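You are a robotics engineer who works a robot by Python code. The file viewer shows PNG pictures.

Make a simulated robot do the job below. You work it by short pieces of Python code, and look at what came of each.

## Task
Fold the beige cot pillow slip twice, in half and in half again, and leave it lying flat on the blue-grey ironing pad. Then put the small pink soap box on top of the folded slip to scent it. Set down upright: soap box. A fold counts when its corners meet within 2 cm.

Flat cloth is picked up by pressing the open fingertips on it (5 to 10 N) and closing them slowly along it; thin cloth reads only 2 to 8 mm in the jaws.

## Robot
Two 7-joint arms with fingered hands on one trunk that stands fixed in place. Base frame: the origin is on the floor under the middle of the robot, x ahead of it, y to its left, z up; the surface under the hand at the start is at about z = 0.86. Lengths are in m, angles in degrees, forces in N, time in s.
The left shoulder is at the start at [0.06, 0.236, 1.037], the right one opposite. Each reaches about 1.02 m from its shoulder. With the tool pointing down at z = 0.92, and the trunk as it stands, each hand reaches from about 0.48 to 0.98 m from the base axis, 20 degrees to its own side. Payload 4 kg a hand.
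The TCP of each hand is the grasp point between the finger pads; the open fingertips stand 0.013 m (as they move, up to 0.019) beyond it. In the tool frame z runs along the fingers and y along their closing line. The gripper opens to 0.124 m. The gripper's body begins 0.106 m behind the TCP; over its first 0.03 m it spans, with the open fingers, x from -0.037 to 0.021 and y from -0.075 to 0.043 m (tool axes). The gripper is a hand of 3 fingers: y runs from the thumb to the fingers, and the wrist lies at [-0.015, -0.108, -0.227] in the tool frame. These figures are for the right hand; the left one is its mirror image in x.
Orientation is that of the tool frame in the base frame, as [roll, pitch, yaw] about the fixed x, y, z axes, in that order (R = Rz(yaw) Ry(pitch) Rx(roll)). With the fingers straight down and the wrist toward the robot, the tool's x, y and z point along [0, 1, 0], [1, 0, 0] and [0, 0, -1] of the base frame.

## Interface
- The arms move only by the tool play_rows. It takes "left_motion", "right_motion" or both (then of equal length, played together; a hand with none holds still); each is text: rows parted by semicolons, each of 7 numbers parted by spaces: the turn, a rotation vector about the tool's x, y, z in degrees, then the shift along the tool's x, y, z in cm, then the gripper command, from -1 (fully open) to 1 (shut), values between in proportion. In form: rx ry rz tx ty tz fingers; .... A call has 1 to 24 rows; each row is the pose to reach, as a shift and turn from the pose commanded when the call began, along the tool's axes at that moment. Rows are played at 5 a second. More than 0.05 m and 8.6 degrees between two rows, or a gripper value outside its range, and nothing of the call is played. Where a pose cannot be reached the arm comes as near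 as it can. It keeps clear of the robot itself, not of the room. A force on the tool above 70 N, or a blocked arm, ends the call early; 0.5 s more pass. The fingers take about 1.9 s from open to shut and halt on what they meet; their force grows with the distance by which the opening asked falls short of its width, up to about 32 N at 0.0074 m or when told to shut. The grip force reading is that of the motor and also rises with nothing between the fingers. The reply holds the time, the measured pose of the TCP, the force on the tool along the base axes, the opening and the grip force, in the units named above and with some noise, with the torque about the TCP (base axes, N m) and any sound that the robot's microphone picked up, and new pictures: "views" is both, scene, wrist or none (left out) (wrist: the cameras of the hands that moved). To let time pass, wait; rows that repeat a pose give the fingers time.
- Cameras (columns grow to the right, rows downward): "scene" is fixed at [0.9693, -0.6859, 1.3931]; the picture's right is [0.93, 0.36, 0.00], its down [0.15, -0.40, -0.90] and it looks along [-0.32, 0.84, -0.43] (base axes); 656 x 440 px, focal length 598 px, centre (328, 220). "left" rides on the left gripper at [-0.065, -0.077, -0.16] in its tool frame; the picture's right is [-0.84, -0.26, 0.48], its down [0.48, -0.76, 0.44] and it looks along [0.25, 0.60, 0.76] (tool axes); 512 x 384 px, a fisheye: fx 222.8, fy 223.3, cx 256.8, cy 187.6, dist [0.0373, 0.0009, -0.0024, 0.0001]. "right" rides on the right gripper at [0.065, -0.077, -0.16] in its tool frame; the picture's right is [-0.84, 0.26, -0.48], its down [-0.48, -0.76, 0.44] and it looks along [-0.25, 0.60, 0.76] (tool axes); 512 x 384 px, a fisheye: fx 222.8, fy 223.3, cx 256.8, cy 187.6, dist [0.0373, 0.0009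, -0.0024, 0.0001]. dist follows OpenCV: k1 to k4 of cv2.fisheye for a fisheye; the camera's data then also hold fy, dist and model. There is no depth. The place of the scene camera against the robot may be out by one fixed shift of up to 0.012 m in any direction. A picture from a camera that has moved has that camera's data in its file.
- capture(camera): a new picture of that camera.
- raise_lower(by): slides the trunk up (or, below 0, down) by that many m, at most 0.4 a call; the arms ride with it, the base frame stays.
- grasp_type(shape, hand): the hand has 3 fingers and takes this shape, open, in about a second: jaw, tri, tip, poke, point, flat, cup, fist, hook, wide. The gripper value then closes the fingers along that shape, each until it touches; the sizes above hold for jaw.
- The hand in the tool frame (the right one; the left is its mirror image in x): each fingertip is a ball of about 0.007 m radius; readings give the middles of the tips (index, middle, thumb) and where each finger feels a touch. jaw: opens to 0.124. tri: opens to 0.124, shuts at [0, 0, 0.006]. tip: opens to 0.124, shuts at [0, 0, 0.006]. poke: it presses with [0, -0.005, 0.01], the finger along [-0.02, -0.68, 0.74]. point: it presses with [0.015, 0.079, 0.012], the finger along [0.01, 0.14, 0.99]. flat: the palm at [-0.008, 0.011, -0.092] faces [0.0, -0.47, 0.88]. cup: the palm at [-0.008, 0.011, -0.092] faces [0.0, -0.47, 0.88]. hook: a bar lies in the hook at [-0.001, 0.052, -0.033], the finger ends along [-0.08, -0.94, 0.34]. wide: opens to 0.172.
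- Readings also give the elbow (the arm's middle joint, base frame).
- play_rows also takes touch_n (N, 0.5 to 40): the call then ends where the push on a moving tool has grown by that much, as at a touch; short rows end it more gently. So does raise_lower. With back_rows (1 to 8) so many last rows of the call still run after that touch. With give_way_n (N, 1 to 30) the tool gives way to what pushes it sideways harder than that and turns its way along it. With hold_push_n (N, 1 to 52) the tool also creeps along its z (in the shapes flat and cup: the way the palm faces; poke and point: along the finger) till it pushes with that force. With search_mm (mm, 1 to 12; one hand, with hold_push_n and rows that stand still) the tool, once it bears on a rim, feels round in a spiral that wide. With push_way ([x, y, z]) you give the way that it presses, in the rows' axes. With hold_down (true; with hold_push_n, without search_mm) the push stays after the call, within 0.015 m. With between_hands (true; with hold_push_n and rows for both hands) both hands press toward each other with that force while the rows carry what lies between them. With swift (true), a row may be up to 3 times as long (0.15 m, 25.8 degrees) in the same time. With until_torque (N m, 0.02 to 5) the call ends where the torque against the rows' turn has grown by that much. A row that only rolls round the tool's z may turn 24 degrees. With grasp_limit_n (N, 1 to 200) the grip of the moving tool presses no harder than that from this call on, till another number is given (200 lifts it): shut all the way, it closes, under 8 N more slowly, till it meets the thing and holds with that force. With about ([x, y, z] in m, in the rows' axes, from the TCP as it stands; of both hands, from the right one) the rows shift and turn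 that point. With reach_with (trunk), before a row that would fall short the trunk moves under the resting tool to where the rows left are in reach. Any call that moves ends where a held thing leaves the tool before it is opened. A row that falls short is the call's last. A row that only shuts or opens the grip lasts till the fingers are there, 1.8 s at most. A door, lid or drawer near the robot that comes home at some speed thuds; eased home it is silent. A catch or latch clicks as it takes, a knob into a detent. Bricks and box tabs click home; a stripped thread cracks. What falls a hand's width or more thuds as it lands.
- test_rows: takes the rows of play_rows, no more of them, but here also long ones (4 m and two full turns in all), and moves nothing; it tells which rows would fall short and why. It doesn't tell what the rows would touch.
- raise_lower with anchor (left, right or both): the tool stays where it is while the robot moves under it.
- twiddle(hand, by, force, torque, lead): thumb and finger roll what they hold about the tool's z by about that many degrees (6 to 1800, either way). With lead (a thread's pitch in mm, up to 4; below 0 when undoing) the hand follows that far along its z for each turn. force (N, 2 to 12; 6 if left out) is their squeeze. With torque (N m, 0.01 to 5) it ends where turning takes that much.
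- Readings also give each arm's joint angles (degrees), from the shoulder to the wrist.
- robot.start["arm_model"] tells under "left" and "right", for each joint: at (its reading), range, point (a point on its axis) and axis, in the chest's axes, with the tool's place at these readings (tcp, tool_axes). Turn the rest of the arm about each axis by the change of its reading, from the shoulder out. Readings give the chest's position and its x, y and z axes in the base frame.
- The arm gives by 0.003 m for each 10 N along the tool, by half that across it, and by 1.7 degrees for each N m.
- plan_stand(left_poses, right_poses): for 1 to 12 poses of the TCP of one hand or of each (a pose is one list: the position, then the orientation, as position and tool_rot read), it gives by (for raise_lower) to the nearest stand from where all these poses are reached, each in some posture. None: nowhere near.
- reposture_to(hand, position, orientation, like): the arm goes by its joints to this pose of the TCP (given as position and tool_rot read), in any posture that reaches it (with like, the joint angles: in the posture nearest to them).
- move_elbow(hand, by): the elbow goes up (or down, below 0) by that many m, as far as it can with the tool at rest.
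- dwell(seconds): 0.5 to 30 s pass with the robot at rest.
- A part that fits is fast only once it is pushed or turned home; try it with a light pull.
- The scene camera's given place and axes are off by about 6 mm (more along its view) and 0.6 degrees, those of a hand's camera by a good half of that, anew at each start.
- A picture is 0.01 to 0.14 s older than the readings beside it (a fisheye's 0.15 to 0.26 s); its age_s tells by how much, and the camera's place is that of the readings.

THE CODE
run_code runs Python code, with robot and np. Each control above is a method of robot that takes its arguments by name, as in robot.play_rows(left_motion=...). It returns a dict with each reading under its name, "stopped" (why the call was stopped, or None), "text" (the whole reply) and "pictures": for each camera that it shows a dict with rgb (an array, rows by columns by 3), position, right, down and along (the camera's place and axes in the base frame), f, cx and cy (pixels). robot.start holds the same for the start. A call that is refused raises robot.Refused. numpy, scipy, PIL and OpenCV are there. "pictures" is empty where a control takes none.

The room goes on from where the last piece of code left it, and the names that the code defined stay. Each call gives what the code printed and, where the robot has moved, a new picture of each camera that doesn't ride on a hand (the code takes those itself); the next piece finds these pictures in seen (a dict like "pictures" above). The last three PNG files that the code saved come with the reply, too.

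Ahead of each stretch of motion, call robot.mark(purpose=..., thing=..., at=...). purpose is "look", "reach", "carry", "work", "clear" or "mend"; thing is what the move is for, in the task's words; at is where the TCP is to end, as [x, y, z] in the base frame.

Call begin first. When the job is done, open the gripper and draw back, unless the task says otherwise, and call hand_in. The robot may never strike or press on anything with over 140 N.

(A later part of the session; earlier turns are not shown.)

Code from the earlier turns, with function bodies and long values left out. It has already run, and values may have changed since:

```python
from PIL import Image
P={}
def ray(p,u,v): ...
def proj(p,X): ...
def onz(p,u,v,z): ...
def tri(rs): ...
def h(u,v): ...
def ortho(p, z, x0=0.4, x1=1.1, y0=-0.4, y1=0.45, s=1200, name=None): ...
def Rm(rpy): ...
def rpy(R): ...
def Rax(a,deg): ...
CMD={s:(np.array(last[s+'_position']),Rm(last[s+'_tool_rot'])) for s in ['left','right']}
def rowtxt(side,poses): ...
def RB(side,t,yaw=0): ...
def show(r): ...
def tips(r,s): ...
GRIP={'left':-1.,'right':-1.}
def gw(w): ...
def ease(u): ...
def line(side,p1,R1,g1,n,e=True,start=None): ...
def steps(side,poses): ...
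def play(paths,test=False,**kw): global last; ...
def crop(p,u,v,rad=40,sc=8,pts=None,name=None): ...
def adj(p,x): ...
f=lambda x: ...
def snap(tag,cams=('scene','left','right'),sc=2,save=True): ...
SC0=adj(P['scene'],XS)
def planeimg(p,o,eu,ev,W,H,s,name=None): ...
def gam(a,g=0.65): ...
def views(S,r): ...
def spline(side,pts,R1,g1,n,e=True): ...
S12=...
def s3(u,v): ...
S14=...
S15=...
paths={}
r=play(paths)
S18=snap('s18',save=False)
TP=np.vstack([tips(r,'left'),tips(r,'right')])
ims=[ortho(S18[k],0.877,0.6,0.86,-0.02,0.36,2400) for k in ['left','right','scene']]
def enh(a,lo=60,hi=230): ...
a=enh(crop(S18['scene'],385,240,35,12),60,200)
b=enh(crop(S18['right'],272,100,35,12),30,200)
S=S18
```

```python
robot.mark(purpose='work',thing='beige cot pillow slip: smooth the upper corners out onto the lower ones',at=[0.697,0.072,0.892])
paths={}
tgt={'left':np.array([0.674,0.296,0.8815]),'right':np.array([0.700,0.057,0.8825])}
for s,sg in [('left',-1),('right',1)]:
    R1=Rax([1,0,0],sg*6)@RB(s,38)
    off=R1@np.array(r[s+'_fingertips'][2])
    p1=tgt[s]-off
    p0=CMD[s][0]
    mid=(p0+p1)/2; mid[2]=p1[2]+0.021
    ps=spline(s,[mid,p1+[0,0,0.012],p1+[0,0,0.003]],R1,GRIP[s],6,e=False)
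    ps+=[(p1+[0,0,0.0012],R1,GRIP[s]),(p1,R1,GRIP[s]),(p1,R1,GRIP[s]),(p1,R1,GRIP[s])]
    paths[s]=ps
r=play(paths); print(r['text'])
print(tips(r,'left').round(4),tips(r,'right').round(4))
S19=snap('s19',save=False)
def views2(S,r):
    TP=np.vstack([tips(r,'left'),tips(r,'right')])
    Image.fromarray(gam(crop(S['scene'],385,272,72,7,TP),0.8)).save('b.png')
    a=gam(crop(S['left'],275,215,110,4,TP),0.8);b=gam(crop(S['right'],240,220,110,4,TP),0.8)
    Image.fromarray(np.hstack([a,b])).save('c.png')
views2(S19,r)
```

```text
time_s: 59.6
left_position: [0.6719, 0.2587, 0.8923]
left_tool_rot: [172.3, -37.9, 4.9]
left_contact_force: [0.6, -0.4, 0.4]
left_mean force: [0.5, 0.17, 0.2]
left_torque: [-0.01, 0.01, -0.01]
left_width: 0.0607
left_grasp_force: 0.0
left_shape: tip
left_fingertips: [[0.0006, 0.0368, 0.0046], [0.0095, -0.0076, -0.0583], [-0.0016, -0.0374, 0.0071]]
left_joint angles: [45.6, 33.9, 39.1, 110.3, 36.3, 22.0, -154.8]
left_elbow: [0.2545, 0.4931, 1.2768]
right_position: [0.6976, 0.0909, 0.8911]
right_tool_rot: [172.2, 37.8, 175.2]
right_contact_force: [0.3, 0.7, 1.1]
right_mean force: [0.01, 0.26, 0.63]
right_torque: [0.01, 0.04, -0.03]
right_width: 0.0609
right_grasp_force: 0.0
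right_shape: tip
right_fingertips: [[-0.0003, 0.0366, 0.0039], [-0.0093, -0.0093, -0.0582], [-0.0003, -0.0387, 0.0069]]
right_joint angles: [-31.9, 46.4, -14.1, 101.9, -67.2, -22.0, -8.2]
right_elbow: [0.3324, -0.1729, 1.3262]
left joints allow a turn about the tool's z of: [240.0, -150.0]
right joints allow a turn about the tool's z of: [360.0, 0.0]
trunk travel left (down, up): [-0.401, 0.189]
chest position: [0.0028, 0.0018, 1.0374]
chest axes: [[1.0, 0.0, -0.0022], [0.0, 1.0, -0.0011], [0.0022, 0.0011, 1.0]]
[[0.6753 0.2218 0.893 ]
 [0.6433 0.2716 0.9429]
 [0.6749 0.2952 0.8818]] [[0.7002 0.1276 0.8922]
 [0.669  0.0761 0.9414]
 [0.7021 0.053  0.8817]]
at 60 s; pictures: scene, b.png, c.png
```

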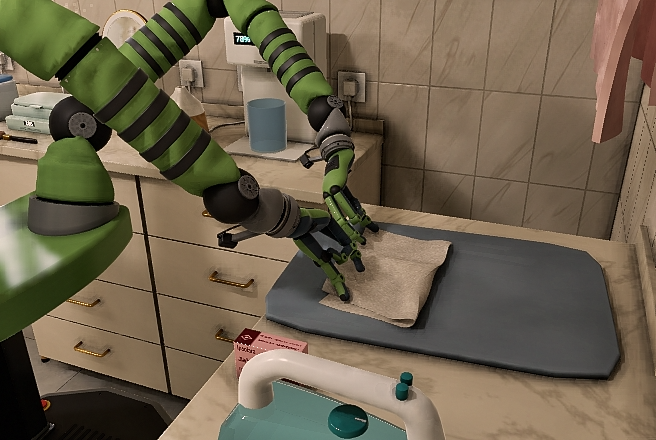

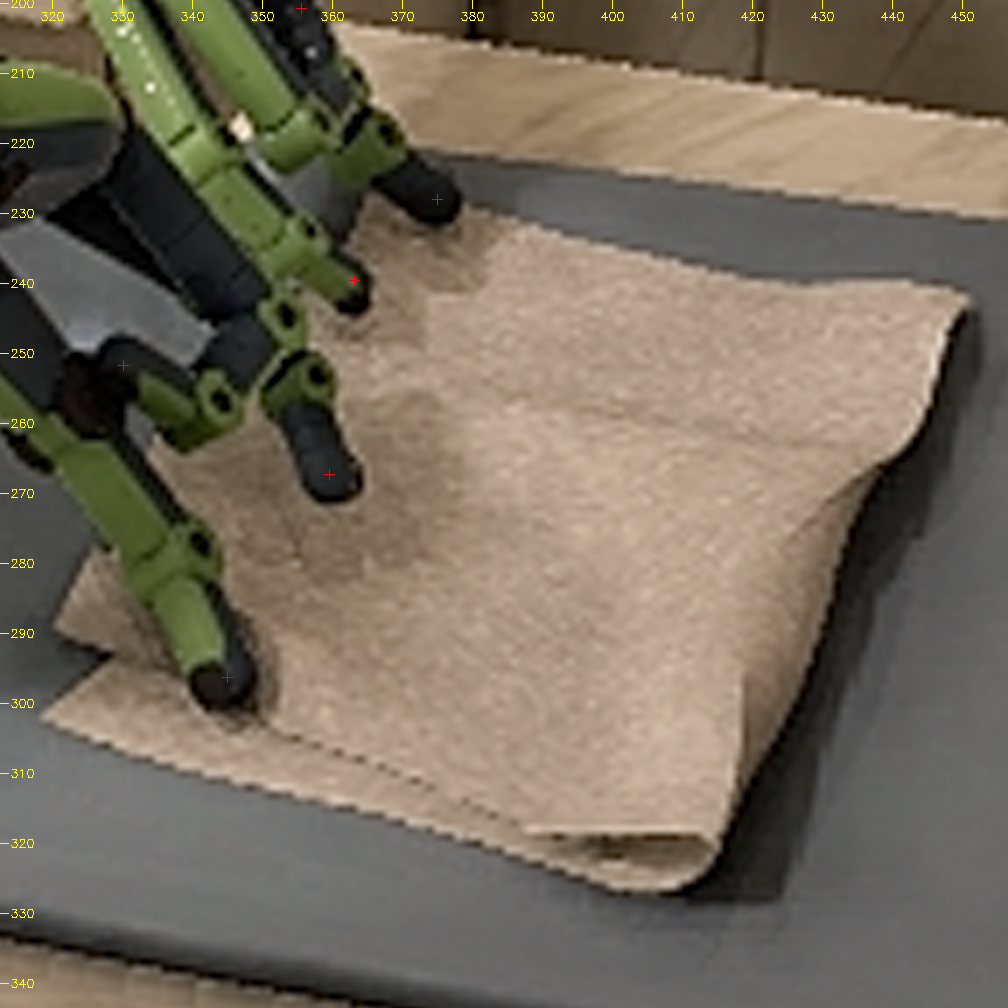

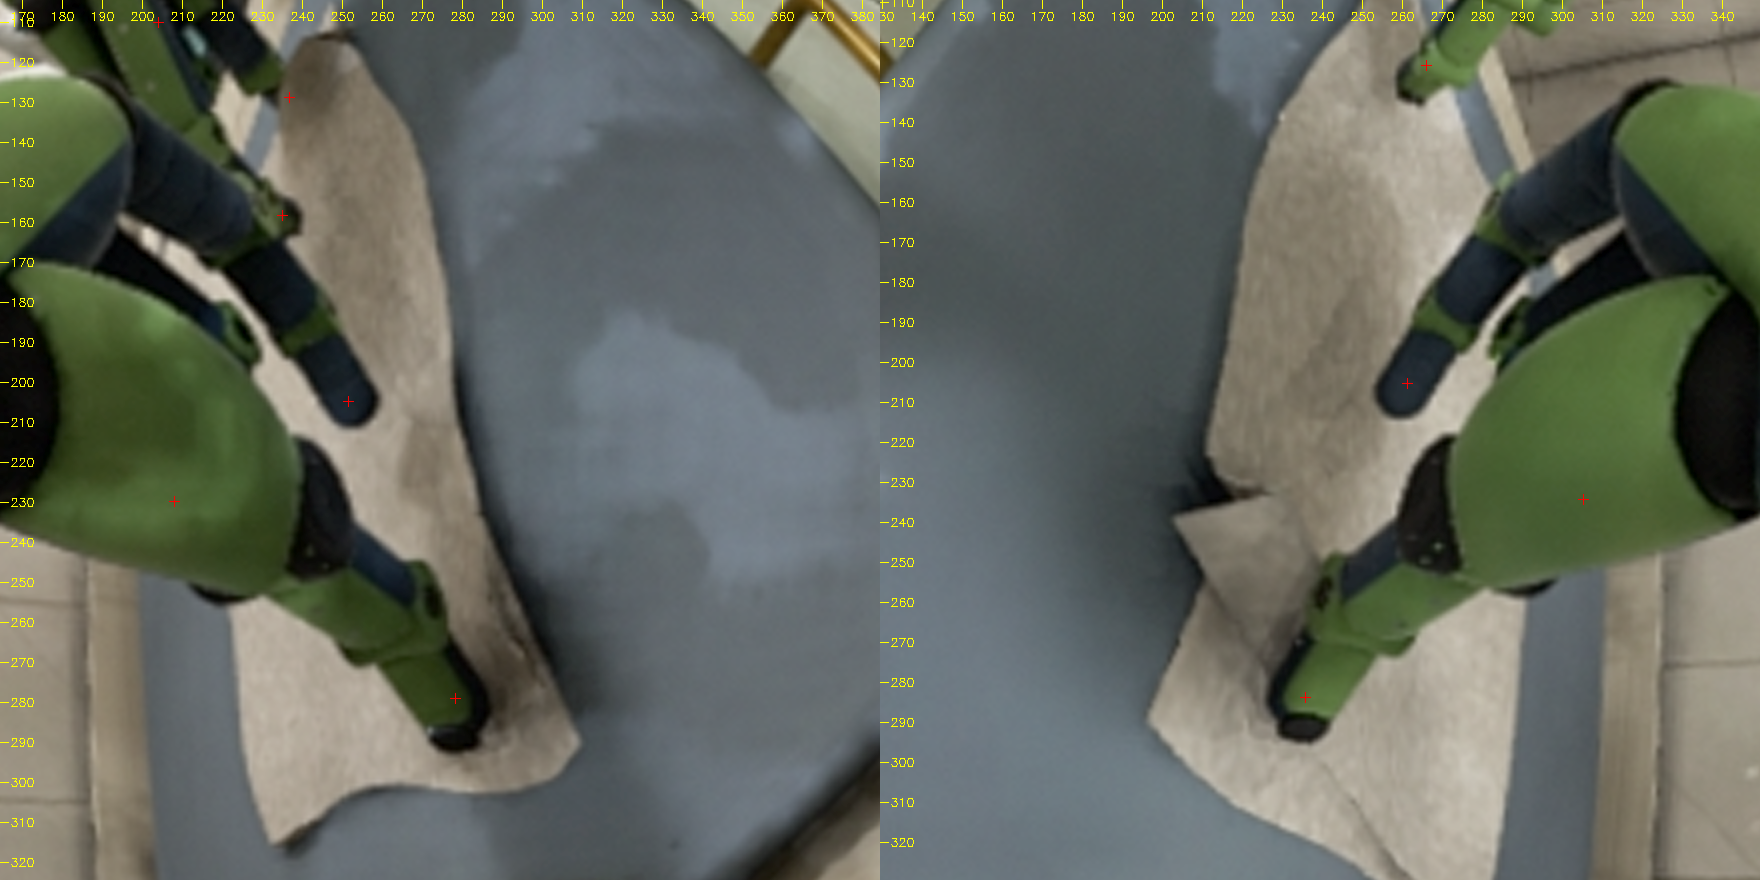

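```python
paths={}
for s,d,dz in [('left',(-0.001,0.010),-0.001),('right',(0.008,-0.020),-0.0006)]:
    p0,R0=CMD[s]; p1=p0+[0,0,dz]
    ps=[(p1,R0,GRIP[s])]+line(s,p1+[d[0],d[1],0],R0,GRIP[s],6,start=(p1,R0,GRIP[s]))
    paths[s]=ps
r=play(paths); show(r)
print(tips(r,'left').round(4),tips(r,'right').round(4))
S20=snap('s20',save=False)
views2(S20,r)
ims=[ortho(S20[k],0.874,0.62,0.86,-0.02,0.36,2400) for k in ['left','right','scene']]
Image.fromarray(gam(np.vstack(ims),0.8)).save('a.png')
```

```text
t 61.9 stopped None
left [0.6688, 0.2699, 0.8903] [172.3, -37.9, 4.9] F [0.1, 0.1, 0.8] w 0.0599 g 0.1
    tips [[0.0006, 0.0368, 0.0046], [0.0095, -0.0076, -0.0583], [-0.0001, -0.0371, 0.0072]] q [46.8, 33.7, 39.2, 110.2, 36.1, 23.0, -155.3] elb [0.2454, 0.4964, 1.2761]
right [0.706, 0.0733, 0.8913] [172.2, 37.8, 175.2] F [0.0, -0.5, 0.1] w 0.0615 g 0.0
    tips [[-0.0003, 0.0366, 0.0039], [-0.0082, -0.0089, -0.0573], [-0.0003, -0.0389, 0.0075]] q [-29.6, 45.8, -13.8, 101.7, -70.7, -22.7, -6.4] elb [0.3385, -0.1842, 1.3226]
[[0.6722 0.233  0.891 ]
 [0.6402 0.2828 0.9409]
 [0.6731 0.3062 0.8807]] [[0.7086 0.11   0.8924]
 [0.6771 0.0591 0.9402]
 [0.7109 0.0352 0.8814]]
at 62 s; pictures: scene, b.png, c.png, a.png
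```

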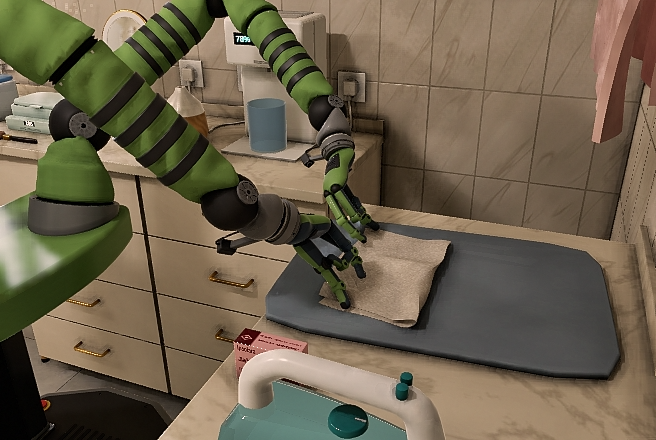

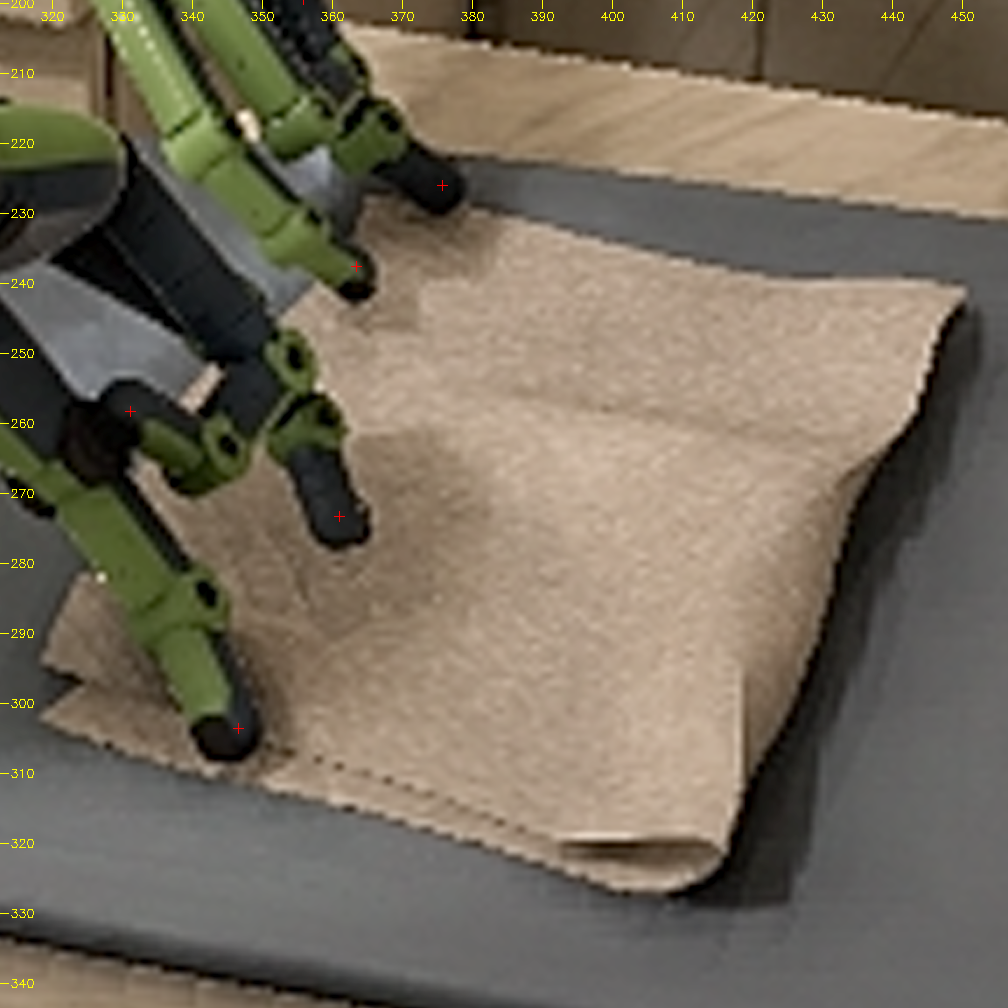

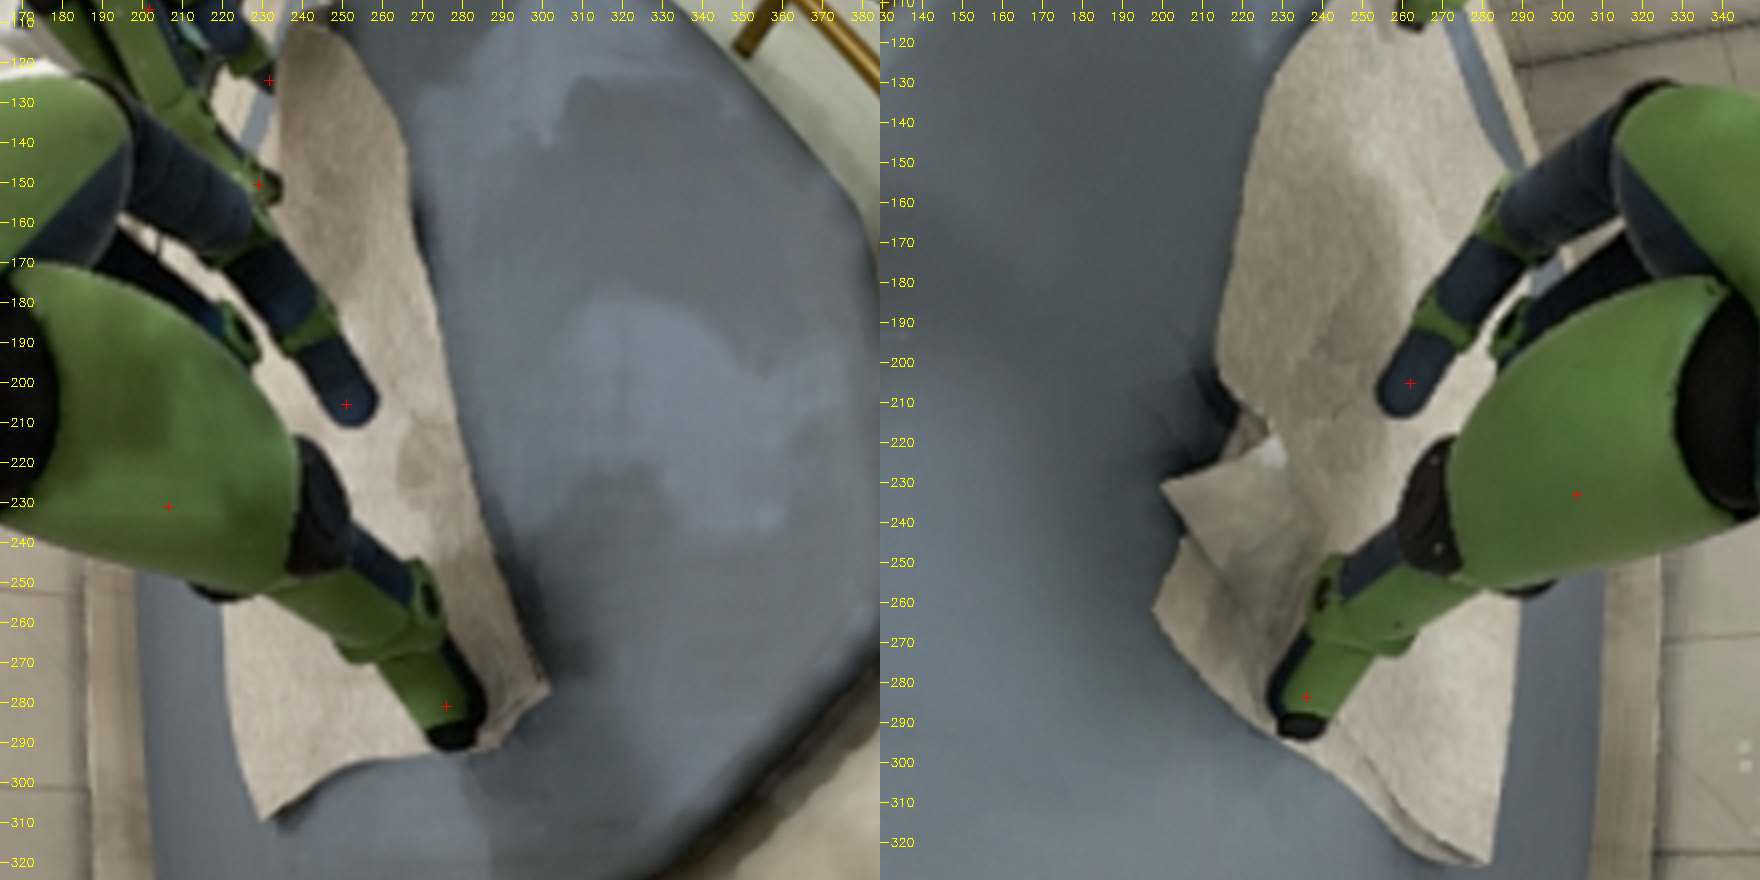

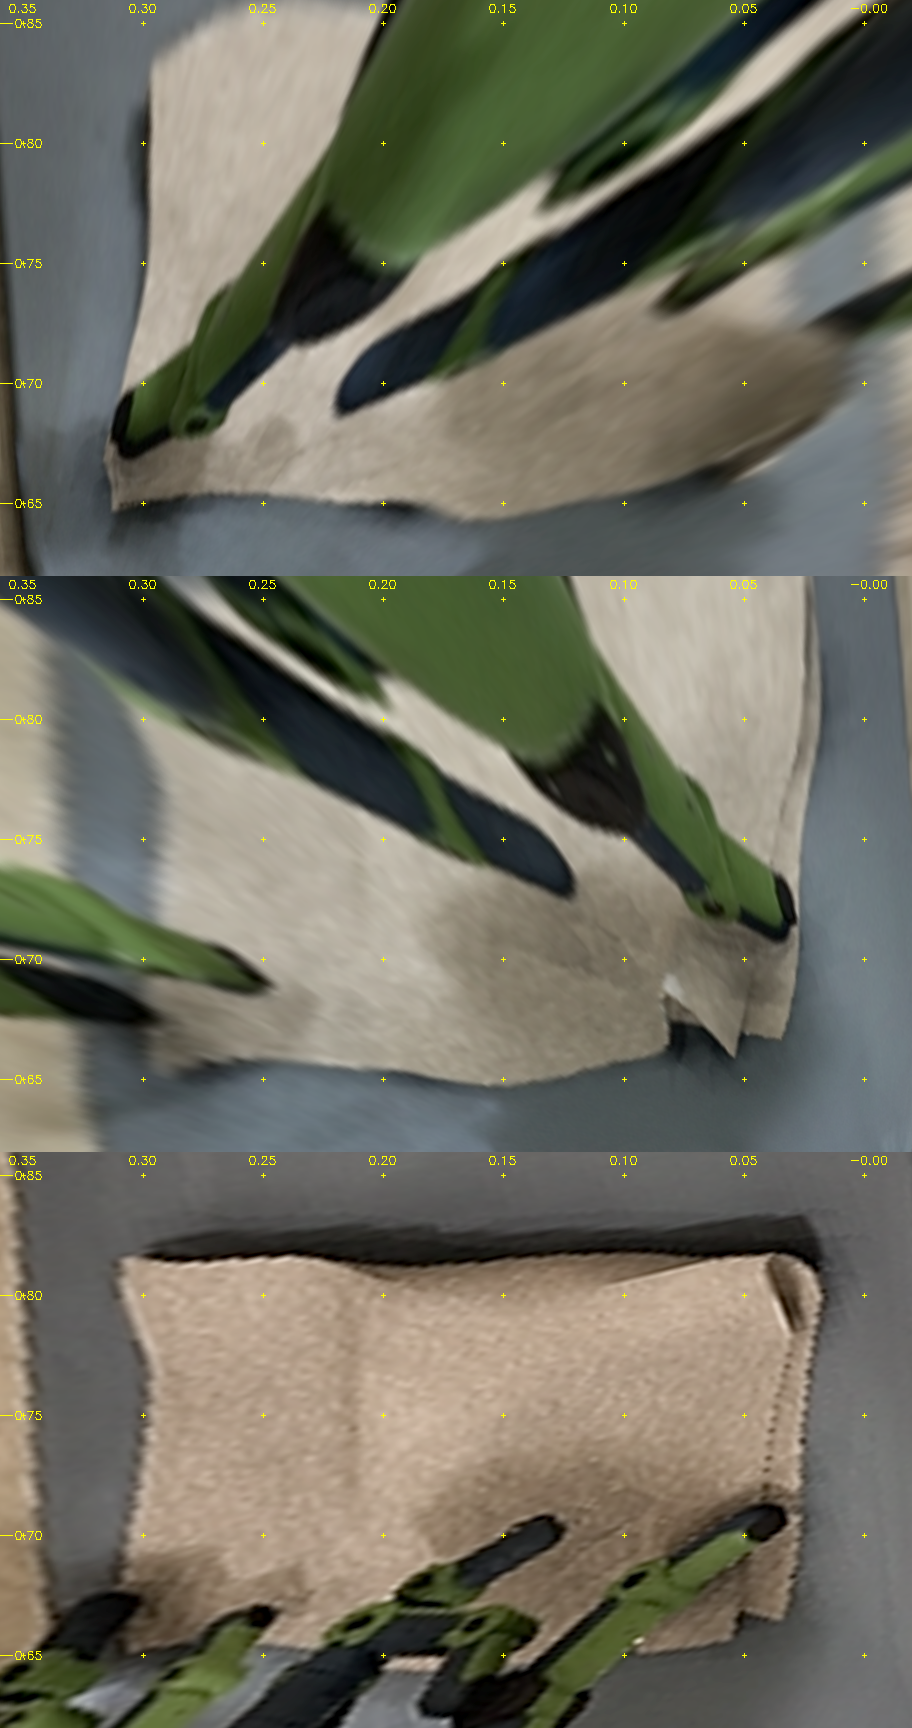

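```python
s='right'; p0,R0=CMD[s]; g=GRIP[s]
th=tips(r,s)[2]
p1=p0+(np.array([0.676,0.0625,0.8808])-th)
mid=(p0+p1)/2; mid[2]+=0.018
ps=spline(s,[p0+[-0.004,0.002,0.010],mid,p1+[0,0,0.012],p1+[0,0,0.003]],R0,g,6,e=False)
ps+=[(p1,R0,g),(p1,R0,g)]
ps+=line(s,p1+[0.007,-0.017,0],R0,g,6,start=(p1,R0,g))
r=play({s:ps}); show(r)
print(tips(r,'left').round(4),tips(r,'right').round(4))
S21=snap('s21',save=False)
views2(S21,r)
ims=[ortho(S21[k],0.874,0.62,0.86,-0.02,0.36,2400) for k in ['left','right','scene']]
Image.fromarray(gam(np.vstack(ims),0.8)).save('a.png')
```

```text
t 64.9 stopped None
left [0.6692, 0.2697, 0.8907] [172.2, -37.8, 5.0] F [-0.1, 0.6, -0.8] w 0.0601 g 0.1
    tips [[0.0006, 0.0368, 0.0046], [0.0095, -0.0076, -0.0583], [-0.0001, -0.0371, 0.0072]] q [46.7, 33.7, 39.2, 110.1, 36.0, 23.0, -155.1] elb [0.248, 0.4973, 1.2808]
right [0.6766, 0.0839, 0.891] [172.3, 37.9, 175.1] F [0.8, 0.8, 2.3] w 0.0603 g 0.1
    tips [[-0.0003, 0.0366, 0.0039], [-0.0082, -0.0089, -0.0573], [-0.0003, -0.038, 0.0072]] q [-33.3, 44.4, -15.5, 106.5, -62.0, -23.4, -13.4] elb [0.321, -0.175, 1.3379]
[[0.6726 0.2328 0.8914]
 [0.6407 0.2827 0.9413]
 [0.6734 0.306  0.881 ]] [[0.6793 0.1206 0.892 ]
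 [0.6476 0.0698 0.9399]
 [0.6812 0.0467 0.8815]]
at 65 s; pictures: scene, b.png, c.png, a.png
```

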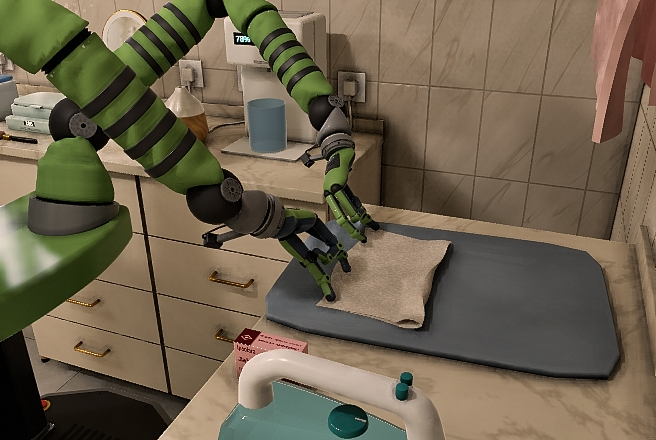

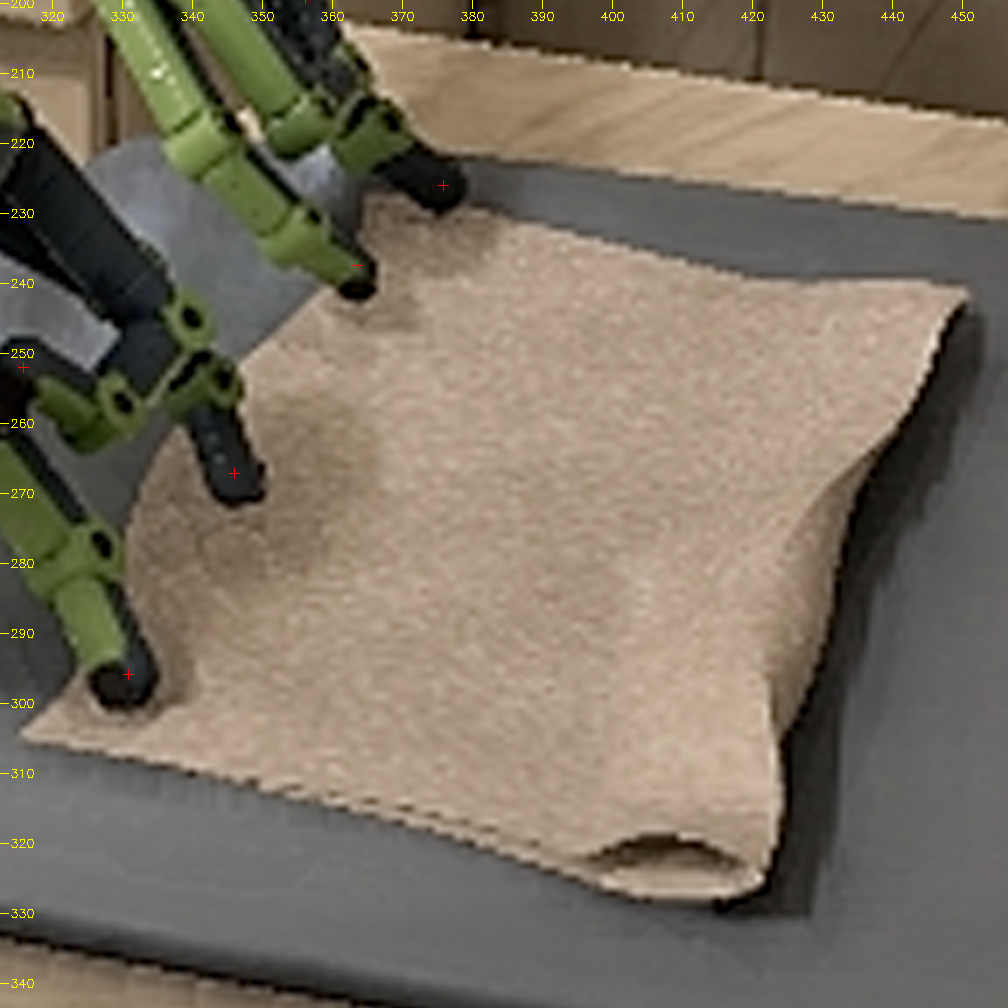

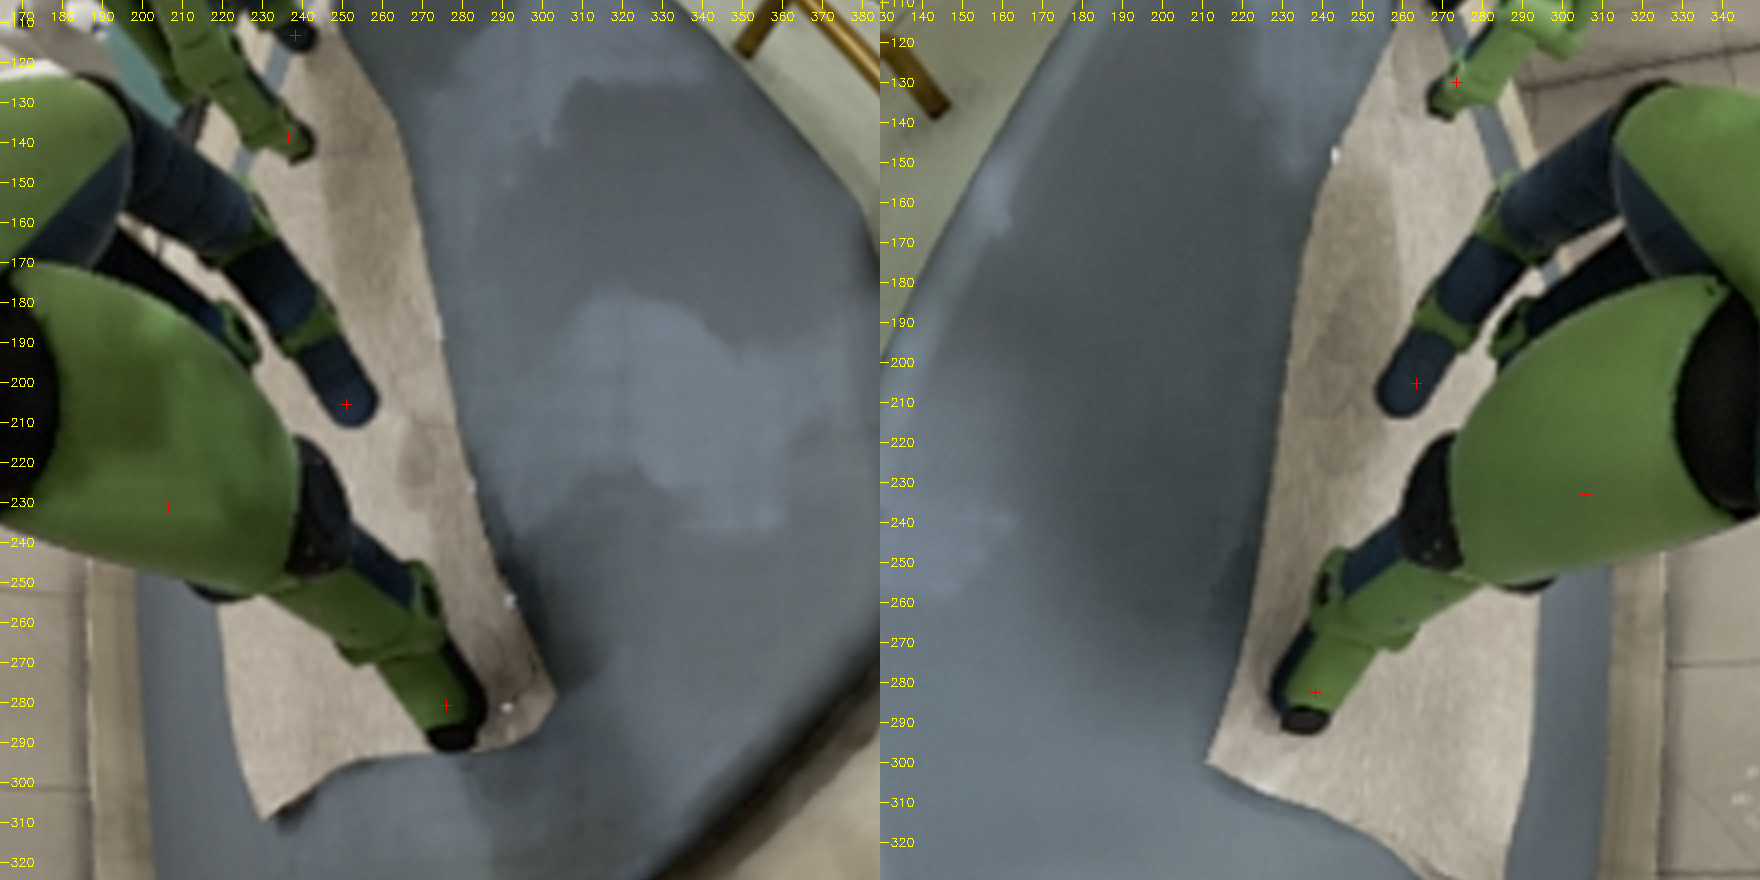

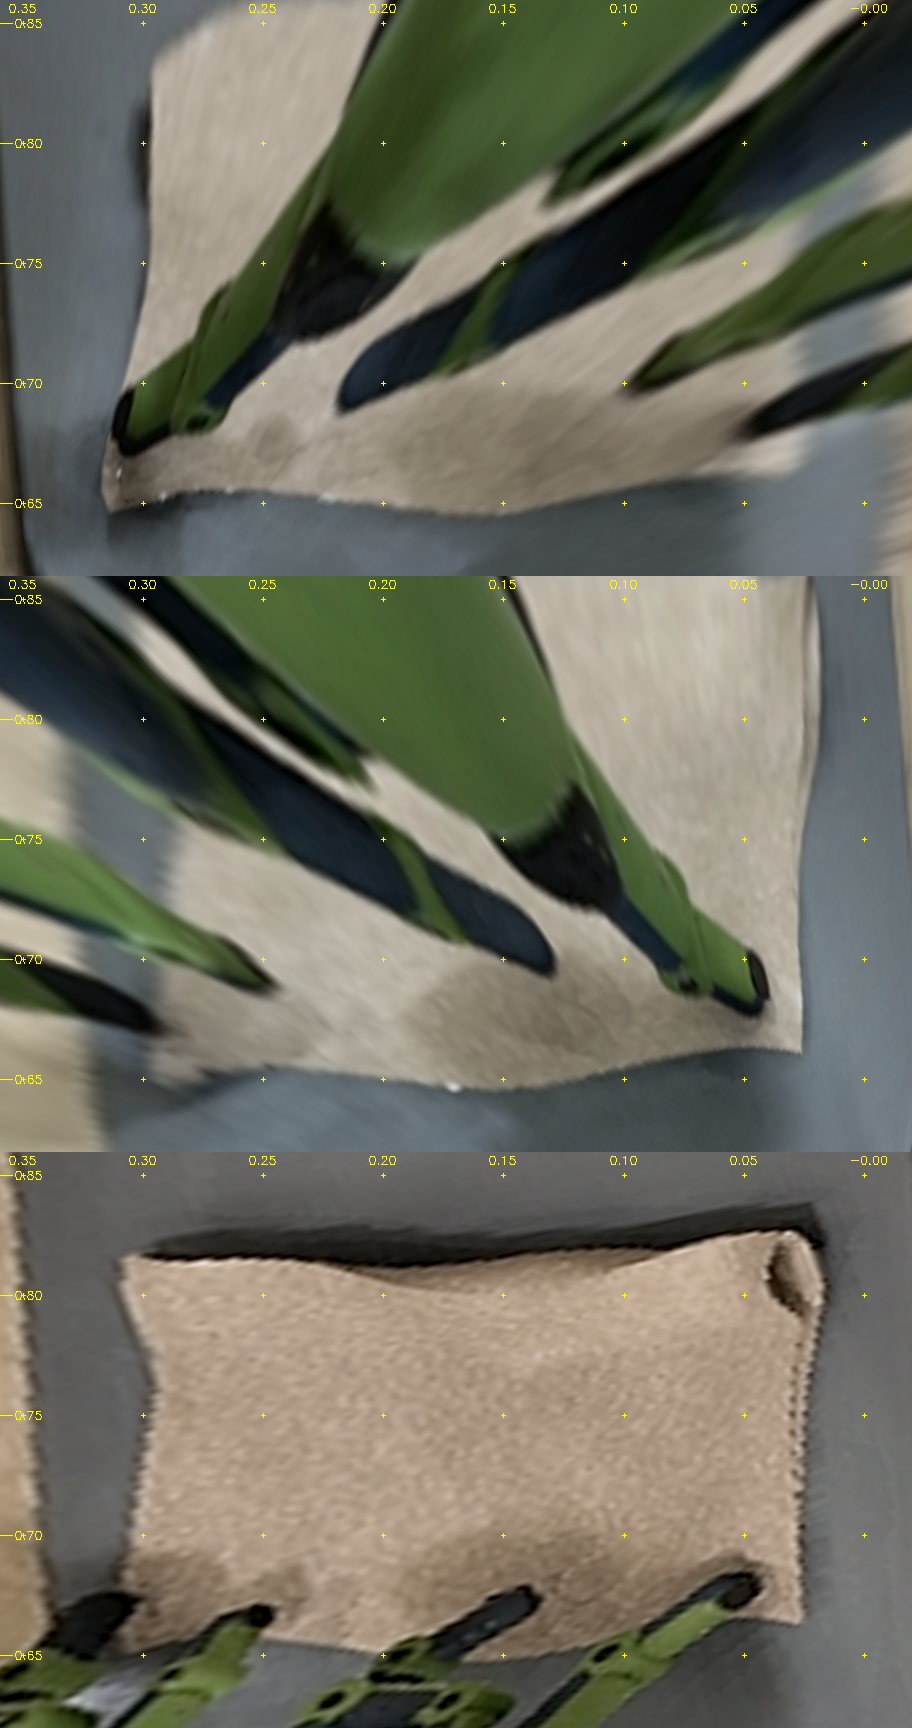

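```python
print('side corner',tri([ray(SC0,*h(648,390)),ray(S15['right'],*h(380,256)),ray(S14['right'],*h(360,92)),ray(S12['right'],*h(436,152))]))
print('dispenser tray corner',tri([ray(SC0,*h(590,322)),ray(S15['right'],*h(366,149))]))
print('cup top',tri([ray(SC0,*h(533,205)),ray(S15['right'],*h(361,51))]))
print('iron dial',tri([ray(SC0,*h(696,838)),ray(P['left'],*h(893,66))]))
def RN(rho,pitch=0,yaw=0):
    R0=np.array([[0,1,0],[1,0,0],[0,0,-1.]]).T
    return Rax([0,0,1],yaw)@Rax([0,1,0],-pitch)@Rax([1,0,0],-rho)@R0
for ra,rb in [(-35,80),(-35,70)]:
    L=[((0.67,0.25,0.94),CMD['left'][1],0),((0.68,0.15,0.97),RN(-5,15,-40),0),((0.695,0.047,0.93),RN(ra),0),((0.695,0.047,0.886),RN(ra),0),((0.72,0.047,0.886),RN(ra),1),
       ((0.73,0.09,0.99),RN(5),1),((0.73,0.16,1.05),RN(35),1),((0.72,0.22,1.0),RN(60),1),((0.70,0.265,0.92),RN(rb),1),((0.70,0.29,0.905),RN(rb),1),((0.68,0.33,0.95),RN(rb-10),-1)]
    Rr=[((0.66,0.03,0.96),CMD['right'][1],0),((0.6,-0.12,1.03),RB('right',25),0)]+[((0.55,-0.28,1.05),RB('right',15),0)]*(len(L)-2)
    t=robot.test_rows(left_motion=rowtxt('left',L),right_motion=rowtxt('right',Rr)); print(ra,rb,t['text'])
a=crop(SC0,275,360,50,9); b=crop(P['right'],210,235,35,13)[:900]; Image.fromarray(np.hstack([a,b])).save('a.png')
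a=crop(P['left'],460,95,35,13); b=crop(S14['left'],264,62,35,13); Image.fromarray(np.hstack([a,b])).save('b.png')
```

```text
side corner (array([0.49660724, 0.47038607, 0.85020635]), [np.float64(0.0050902028385635565), np.float64(0.003921352289736025), np.float64(0.0009775940139314233), np.float64(0.0006966500802848941)])
dispenser tray corner (array([0.35768891, 0.63381703, 0.86274501]), [np.float64(0.001369306900711983), np.float64(0.0013693069007120156)])
cup top (array([0.26325437, 0.66603693, 0.99595158]), [np.float64(0.0033455043677875214), np.float64(0.0033455043677876614)])
iron dial (array([ 0.81402392, -0.25134553,  0.94583902]), [np.float64(0.0003058140405529895), np.float64(0.00030581404055283063)])
-35 80 every row is in reach
left fingertips at the last pose, as now bent (base frame): [[0.717, 0.324, 0.949], [0.672, 0.386, 0.962], [0.642, 0.322, 0.948]]
right fingertips at the last pose, as now bent (base frame): [[0.552, -0.243, 1.043], [0.544, -0.288, 1.106], [0.552, -0.318, 1.041]]
-35 70 every row is in reach
left fingertips at the last pose, as now bent (base frame): [[0.717, 0.325, 0.948], [0.672, 0.384, 0.972], [0.642, 0.323, 0.947]]
right fingertips at the last pose, as now bent (base frame): [[0.552, -0.243, 1.043], [0.544, -0.288, 1.106], [0.552, -0.318, 1.041]]
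at 65 s; pictures: scene, a.png, b.png
```

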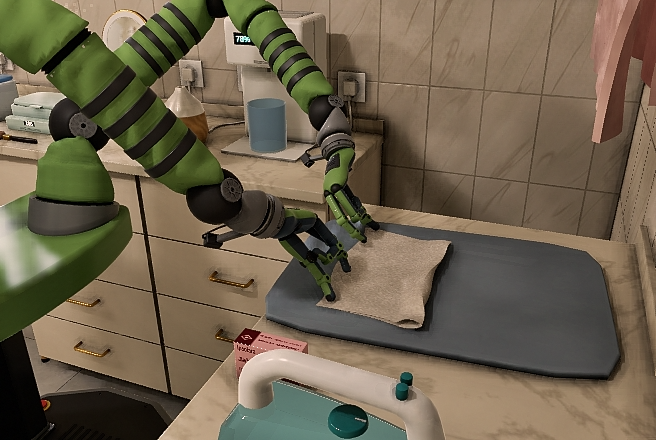

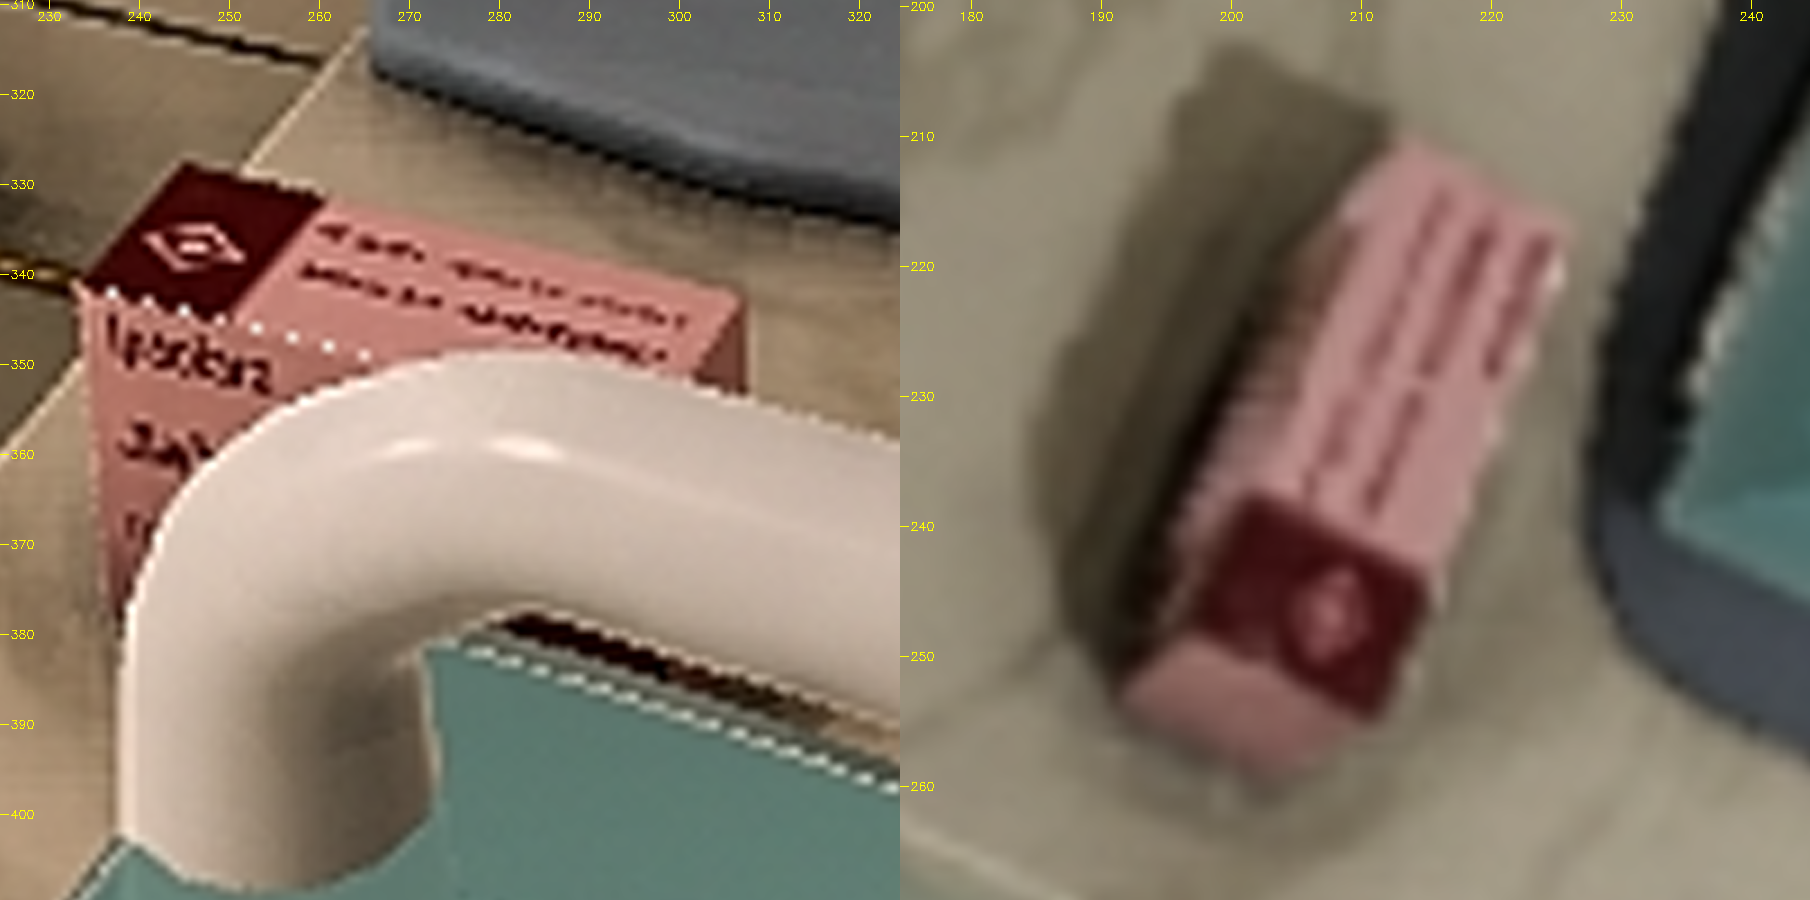

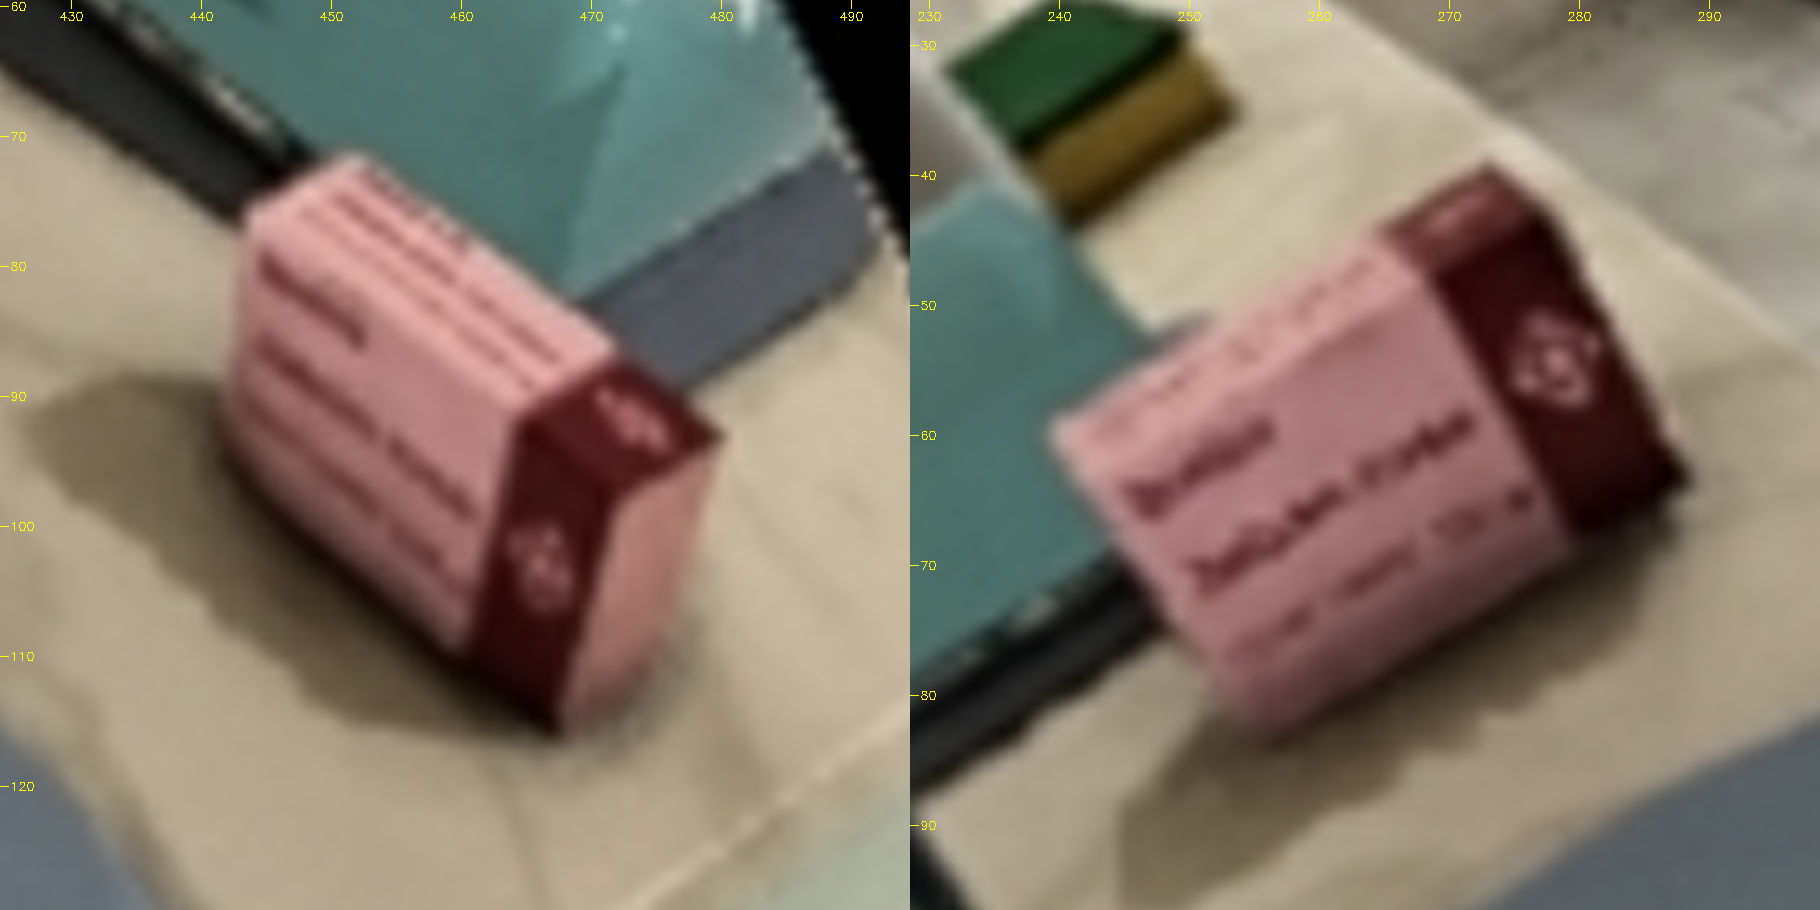

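```python
B={'nearL':[(SC0,(245,327.5)),(P['left'],(471.5,97.5)),(S14['left'],(277.5,43)),(P['right'],(197.5,247.5))],
   'nearR':[(SC0,(232.5,341)),(P['left'],(480,93)),(S14['left'],(273,39)),(P['right'],(211.5,255.5))],
   'farL':[(SC0,(307.5,342)),(P['left'],(443.5,76)),(P['right'],(214,210.5))],
   'farR':[(P['left'],(451.7,71)),(P['right'],(226.5,216.5)),(S14['left'],(239,59))],
   'nearLbot':[(P['left'],(467.5,116.5)),(S14['left'],(288.5,63.5)),(P['right'],(191,253.5))]}
BX={}
for n,o in B.items():
    X,e=tri([ray(p,*uv) for p,uv in o]);BX[n]=X;print(n,X.round(4),np.round(e,4))
```

```text
nearL [ 0.6262 -0.1191  0.9194] [0.0012 0.0007 0.0009 0.0012]
nearR [ 0.6247 -0.15    0.9192] [0.0008 0.0007 0.0001 0.0006]
farL [ 0.7136 -0.1196  0.9197] [0.0006 0.0006 0.0008]
farR [ 0.713  -0.149   0.9217] [0.0005 0.0008 0.0003]
nearLbot [ 0.6253 -0.1205  0.8611] [0.0008 0.0008 0.0016]
at 65 s; pictures: none, as the robot has not moved
```

```python
def spheres(side,p,R,w=0.06):
    m=1 if side=='right' else -1
    o=w/2
    S=[((-0.015,-0.108,-0.227),0.052),((-0.015,-0.08,-0.19),0.045),((-0.012,-0.055,-0.155),0.04),((-0.005,-0.02,-0.12),0.03),((-0.003,0.015,-0.095),0.028),
       ((0.004,0.03+o*.6,-0.045),0.014),((-0.01,0.04,-0.04),0.014),((0,-0.05,-0.095),0.027),((0,-0.02-o*.8,-0.03),0.013),((0,o+.007,0.005),0.008),((0,-o-.007,0.007),0.008),((0.065,-0.077,-0.16),0.025)]
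    return [(np.array(p)+R@(np.array(c)*[m,1,1]),rad) for c,rad in S]
def gap(a,b): return min(np.linalg.norm(c1-c2)-r1-r2 for c1,r1 in a for c2,r2 in b)
def boxgap(a,lo,hi): return min(np.linalg.norm(c-np.clip(c,lo,hi))-rad for c,rad in a)
SOAP=(np.array([0.625,-0.15,0.86]),np.array([0.714,-0.119,0.92])); IRON=(np.array([0.67,-0.32,0.86]),np.array([0.98,-0.185,0.94])); HANDLE=(np.array([0.68,-0.28,0.9]),np.array([0.93,-0.225,1.02])); TOP=(np.array([0.56,-1,0.5]),np.array([1.15,0.43,0.872]))
def check(paths):
    n=len(next(iter(paths.values())))
    Sx={s:[spheres(s,*(paths[s][k][:2] if s in paths else CMD[s]),w=(1-(paths[s][k][2] if s in paths else GRIP[s]))*0.062) for k in range(n)] for s in ['left','right']}
    print('hands',np.round([gap(a,b) for a,b in zip(Sx['left'],Sx['right'])],3))
    for s in paths: print(s,{k:round(min(boxgap(a,*B_) for a in Sx[s]),3) for k,B_ in dict(soap=SOAP,iron=IRON,handle=HANDLE).items()},'top(body)',round(min(boxgap(a[:9]+a[11:],*TOP) for a in Sx[s]),3))
p0,R0=CMD['right'];g=GRIP['right']
pr=[(p0+[0.002,0.003,0],R0,g),(p0+[0.004,0.0055,0.0005],R0,g)]
keep=CMD['right']; CMD['right']=(pr[-1][0],R0)
pr+=spline('right',[(0.678,0.085,0.92),(0.65,0.03,0.99),(0.59,-0.13,1.05),(0.55,-0.28,1.06)],RB('right',15),gw(0.065),16)
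CMD['right']=keep
pr+=[pr[-1]]*(24-len(pr))
RNa=RN(-35,0.7)
pl=[(CMD['left'][0],CMD['left'][1],GRIP['left'])]*2
pl+=spline('left',[(0.67,0.262,0.92),(0.678,0.20,0.955),(0.69,0.10,0.955),(0.695,0.046,0.912)],RNa,gw(0.067),22)
paths={'left':pl,'right':pr}
check(paths)
t=play(paths,test=True)
```

```text
hands [0.068 0.066 0.065 0.066 0.072 0.09  0.114 0.134 0.15  0.167 0.184 0.202
 0.209 0.212 0.212 0.206 0.194 0.178 0.151 0.131 0.117 0.107 0.102 0.1  ]
left {'soap': np.float64(0.063), 'iron': np.float64(0.095), 'handle': np.float64(0.116)} top(body) 0.024
right {'soap': np.float64(0.1), 'iron': np.float64(0.119), 'handle': np.float64(0.096)} top(body) 0.025
{'left': (np.float64(0.0184), np.float64(5.45)), 'right': (np.float64(0.0401), np.float64(1.98))}
every row is in reach
left fingertips at the last pose, as now bent (base frame): [[0.733, 0.048, 0.909], [0.687, 0.019, 0.965], [0.658, 0.049, 0.906]]
right fingertips at the last pose, as now bent (base frame): [[0.552, -0.243, 1.053], [0.544, -0.289, 1.116], [0.552, -0.318, 1.051]]
at 65 s; pictures: scene
```

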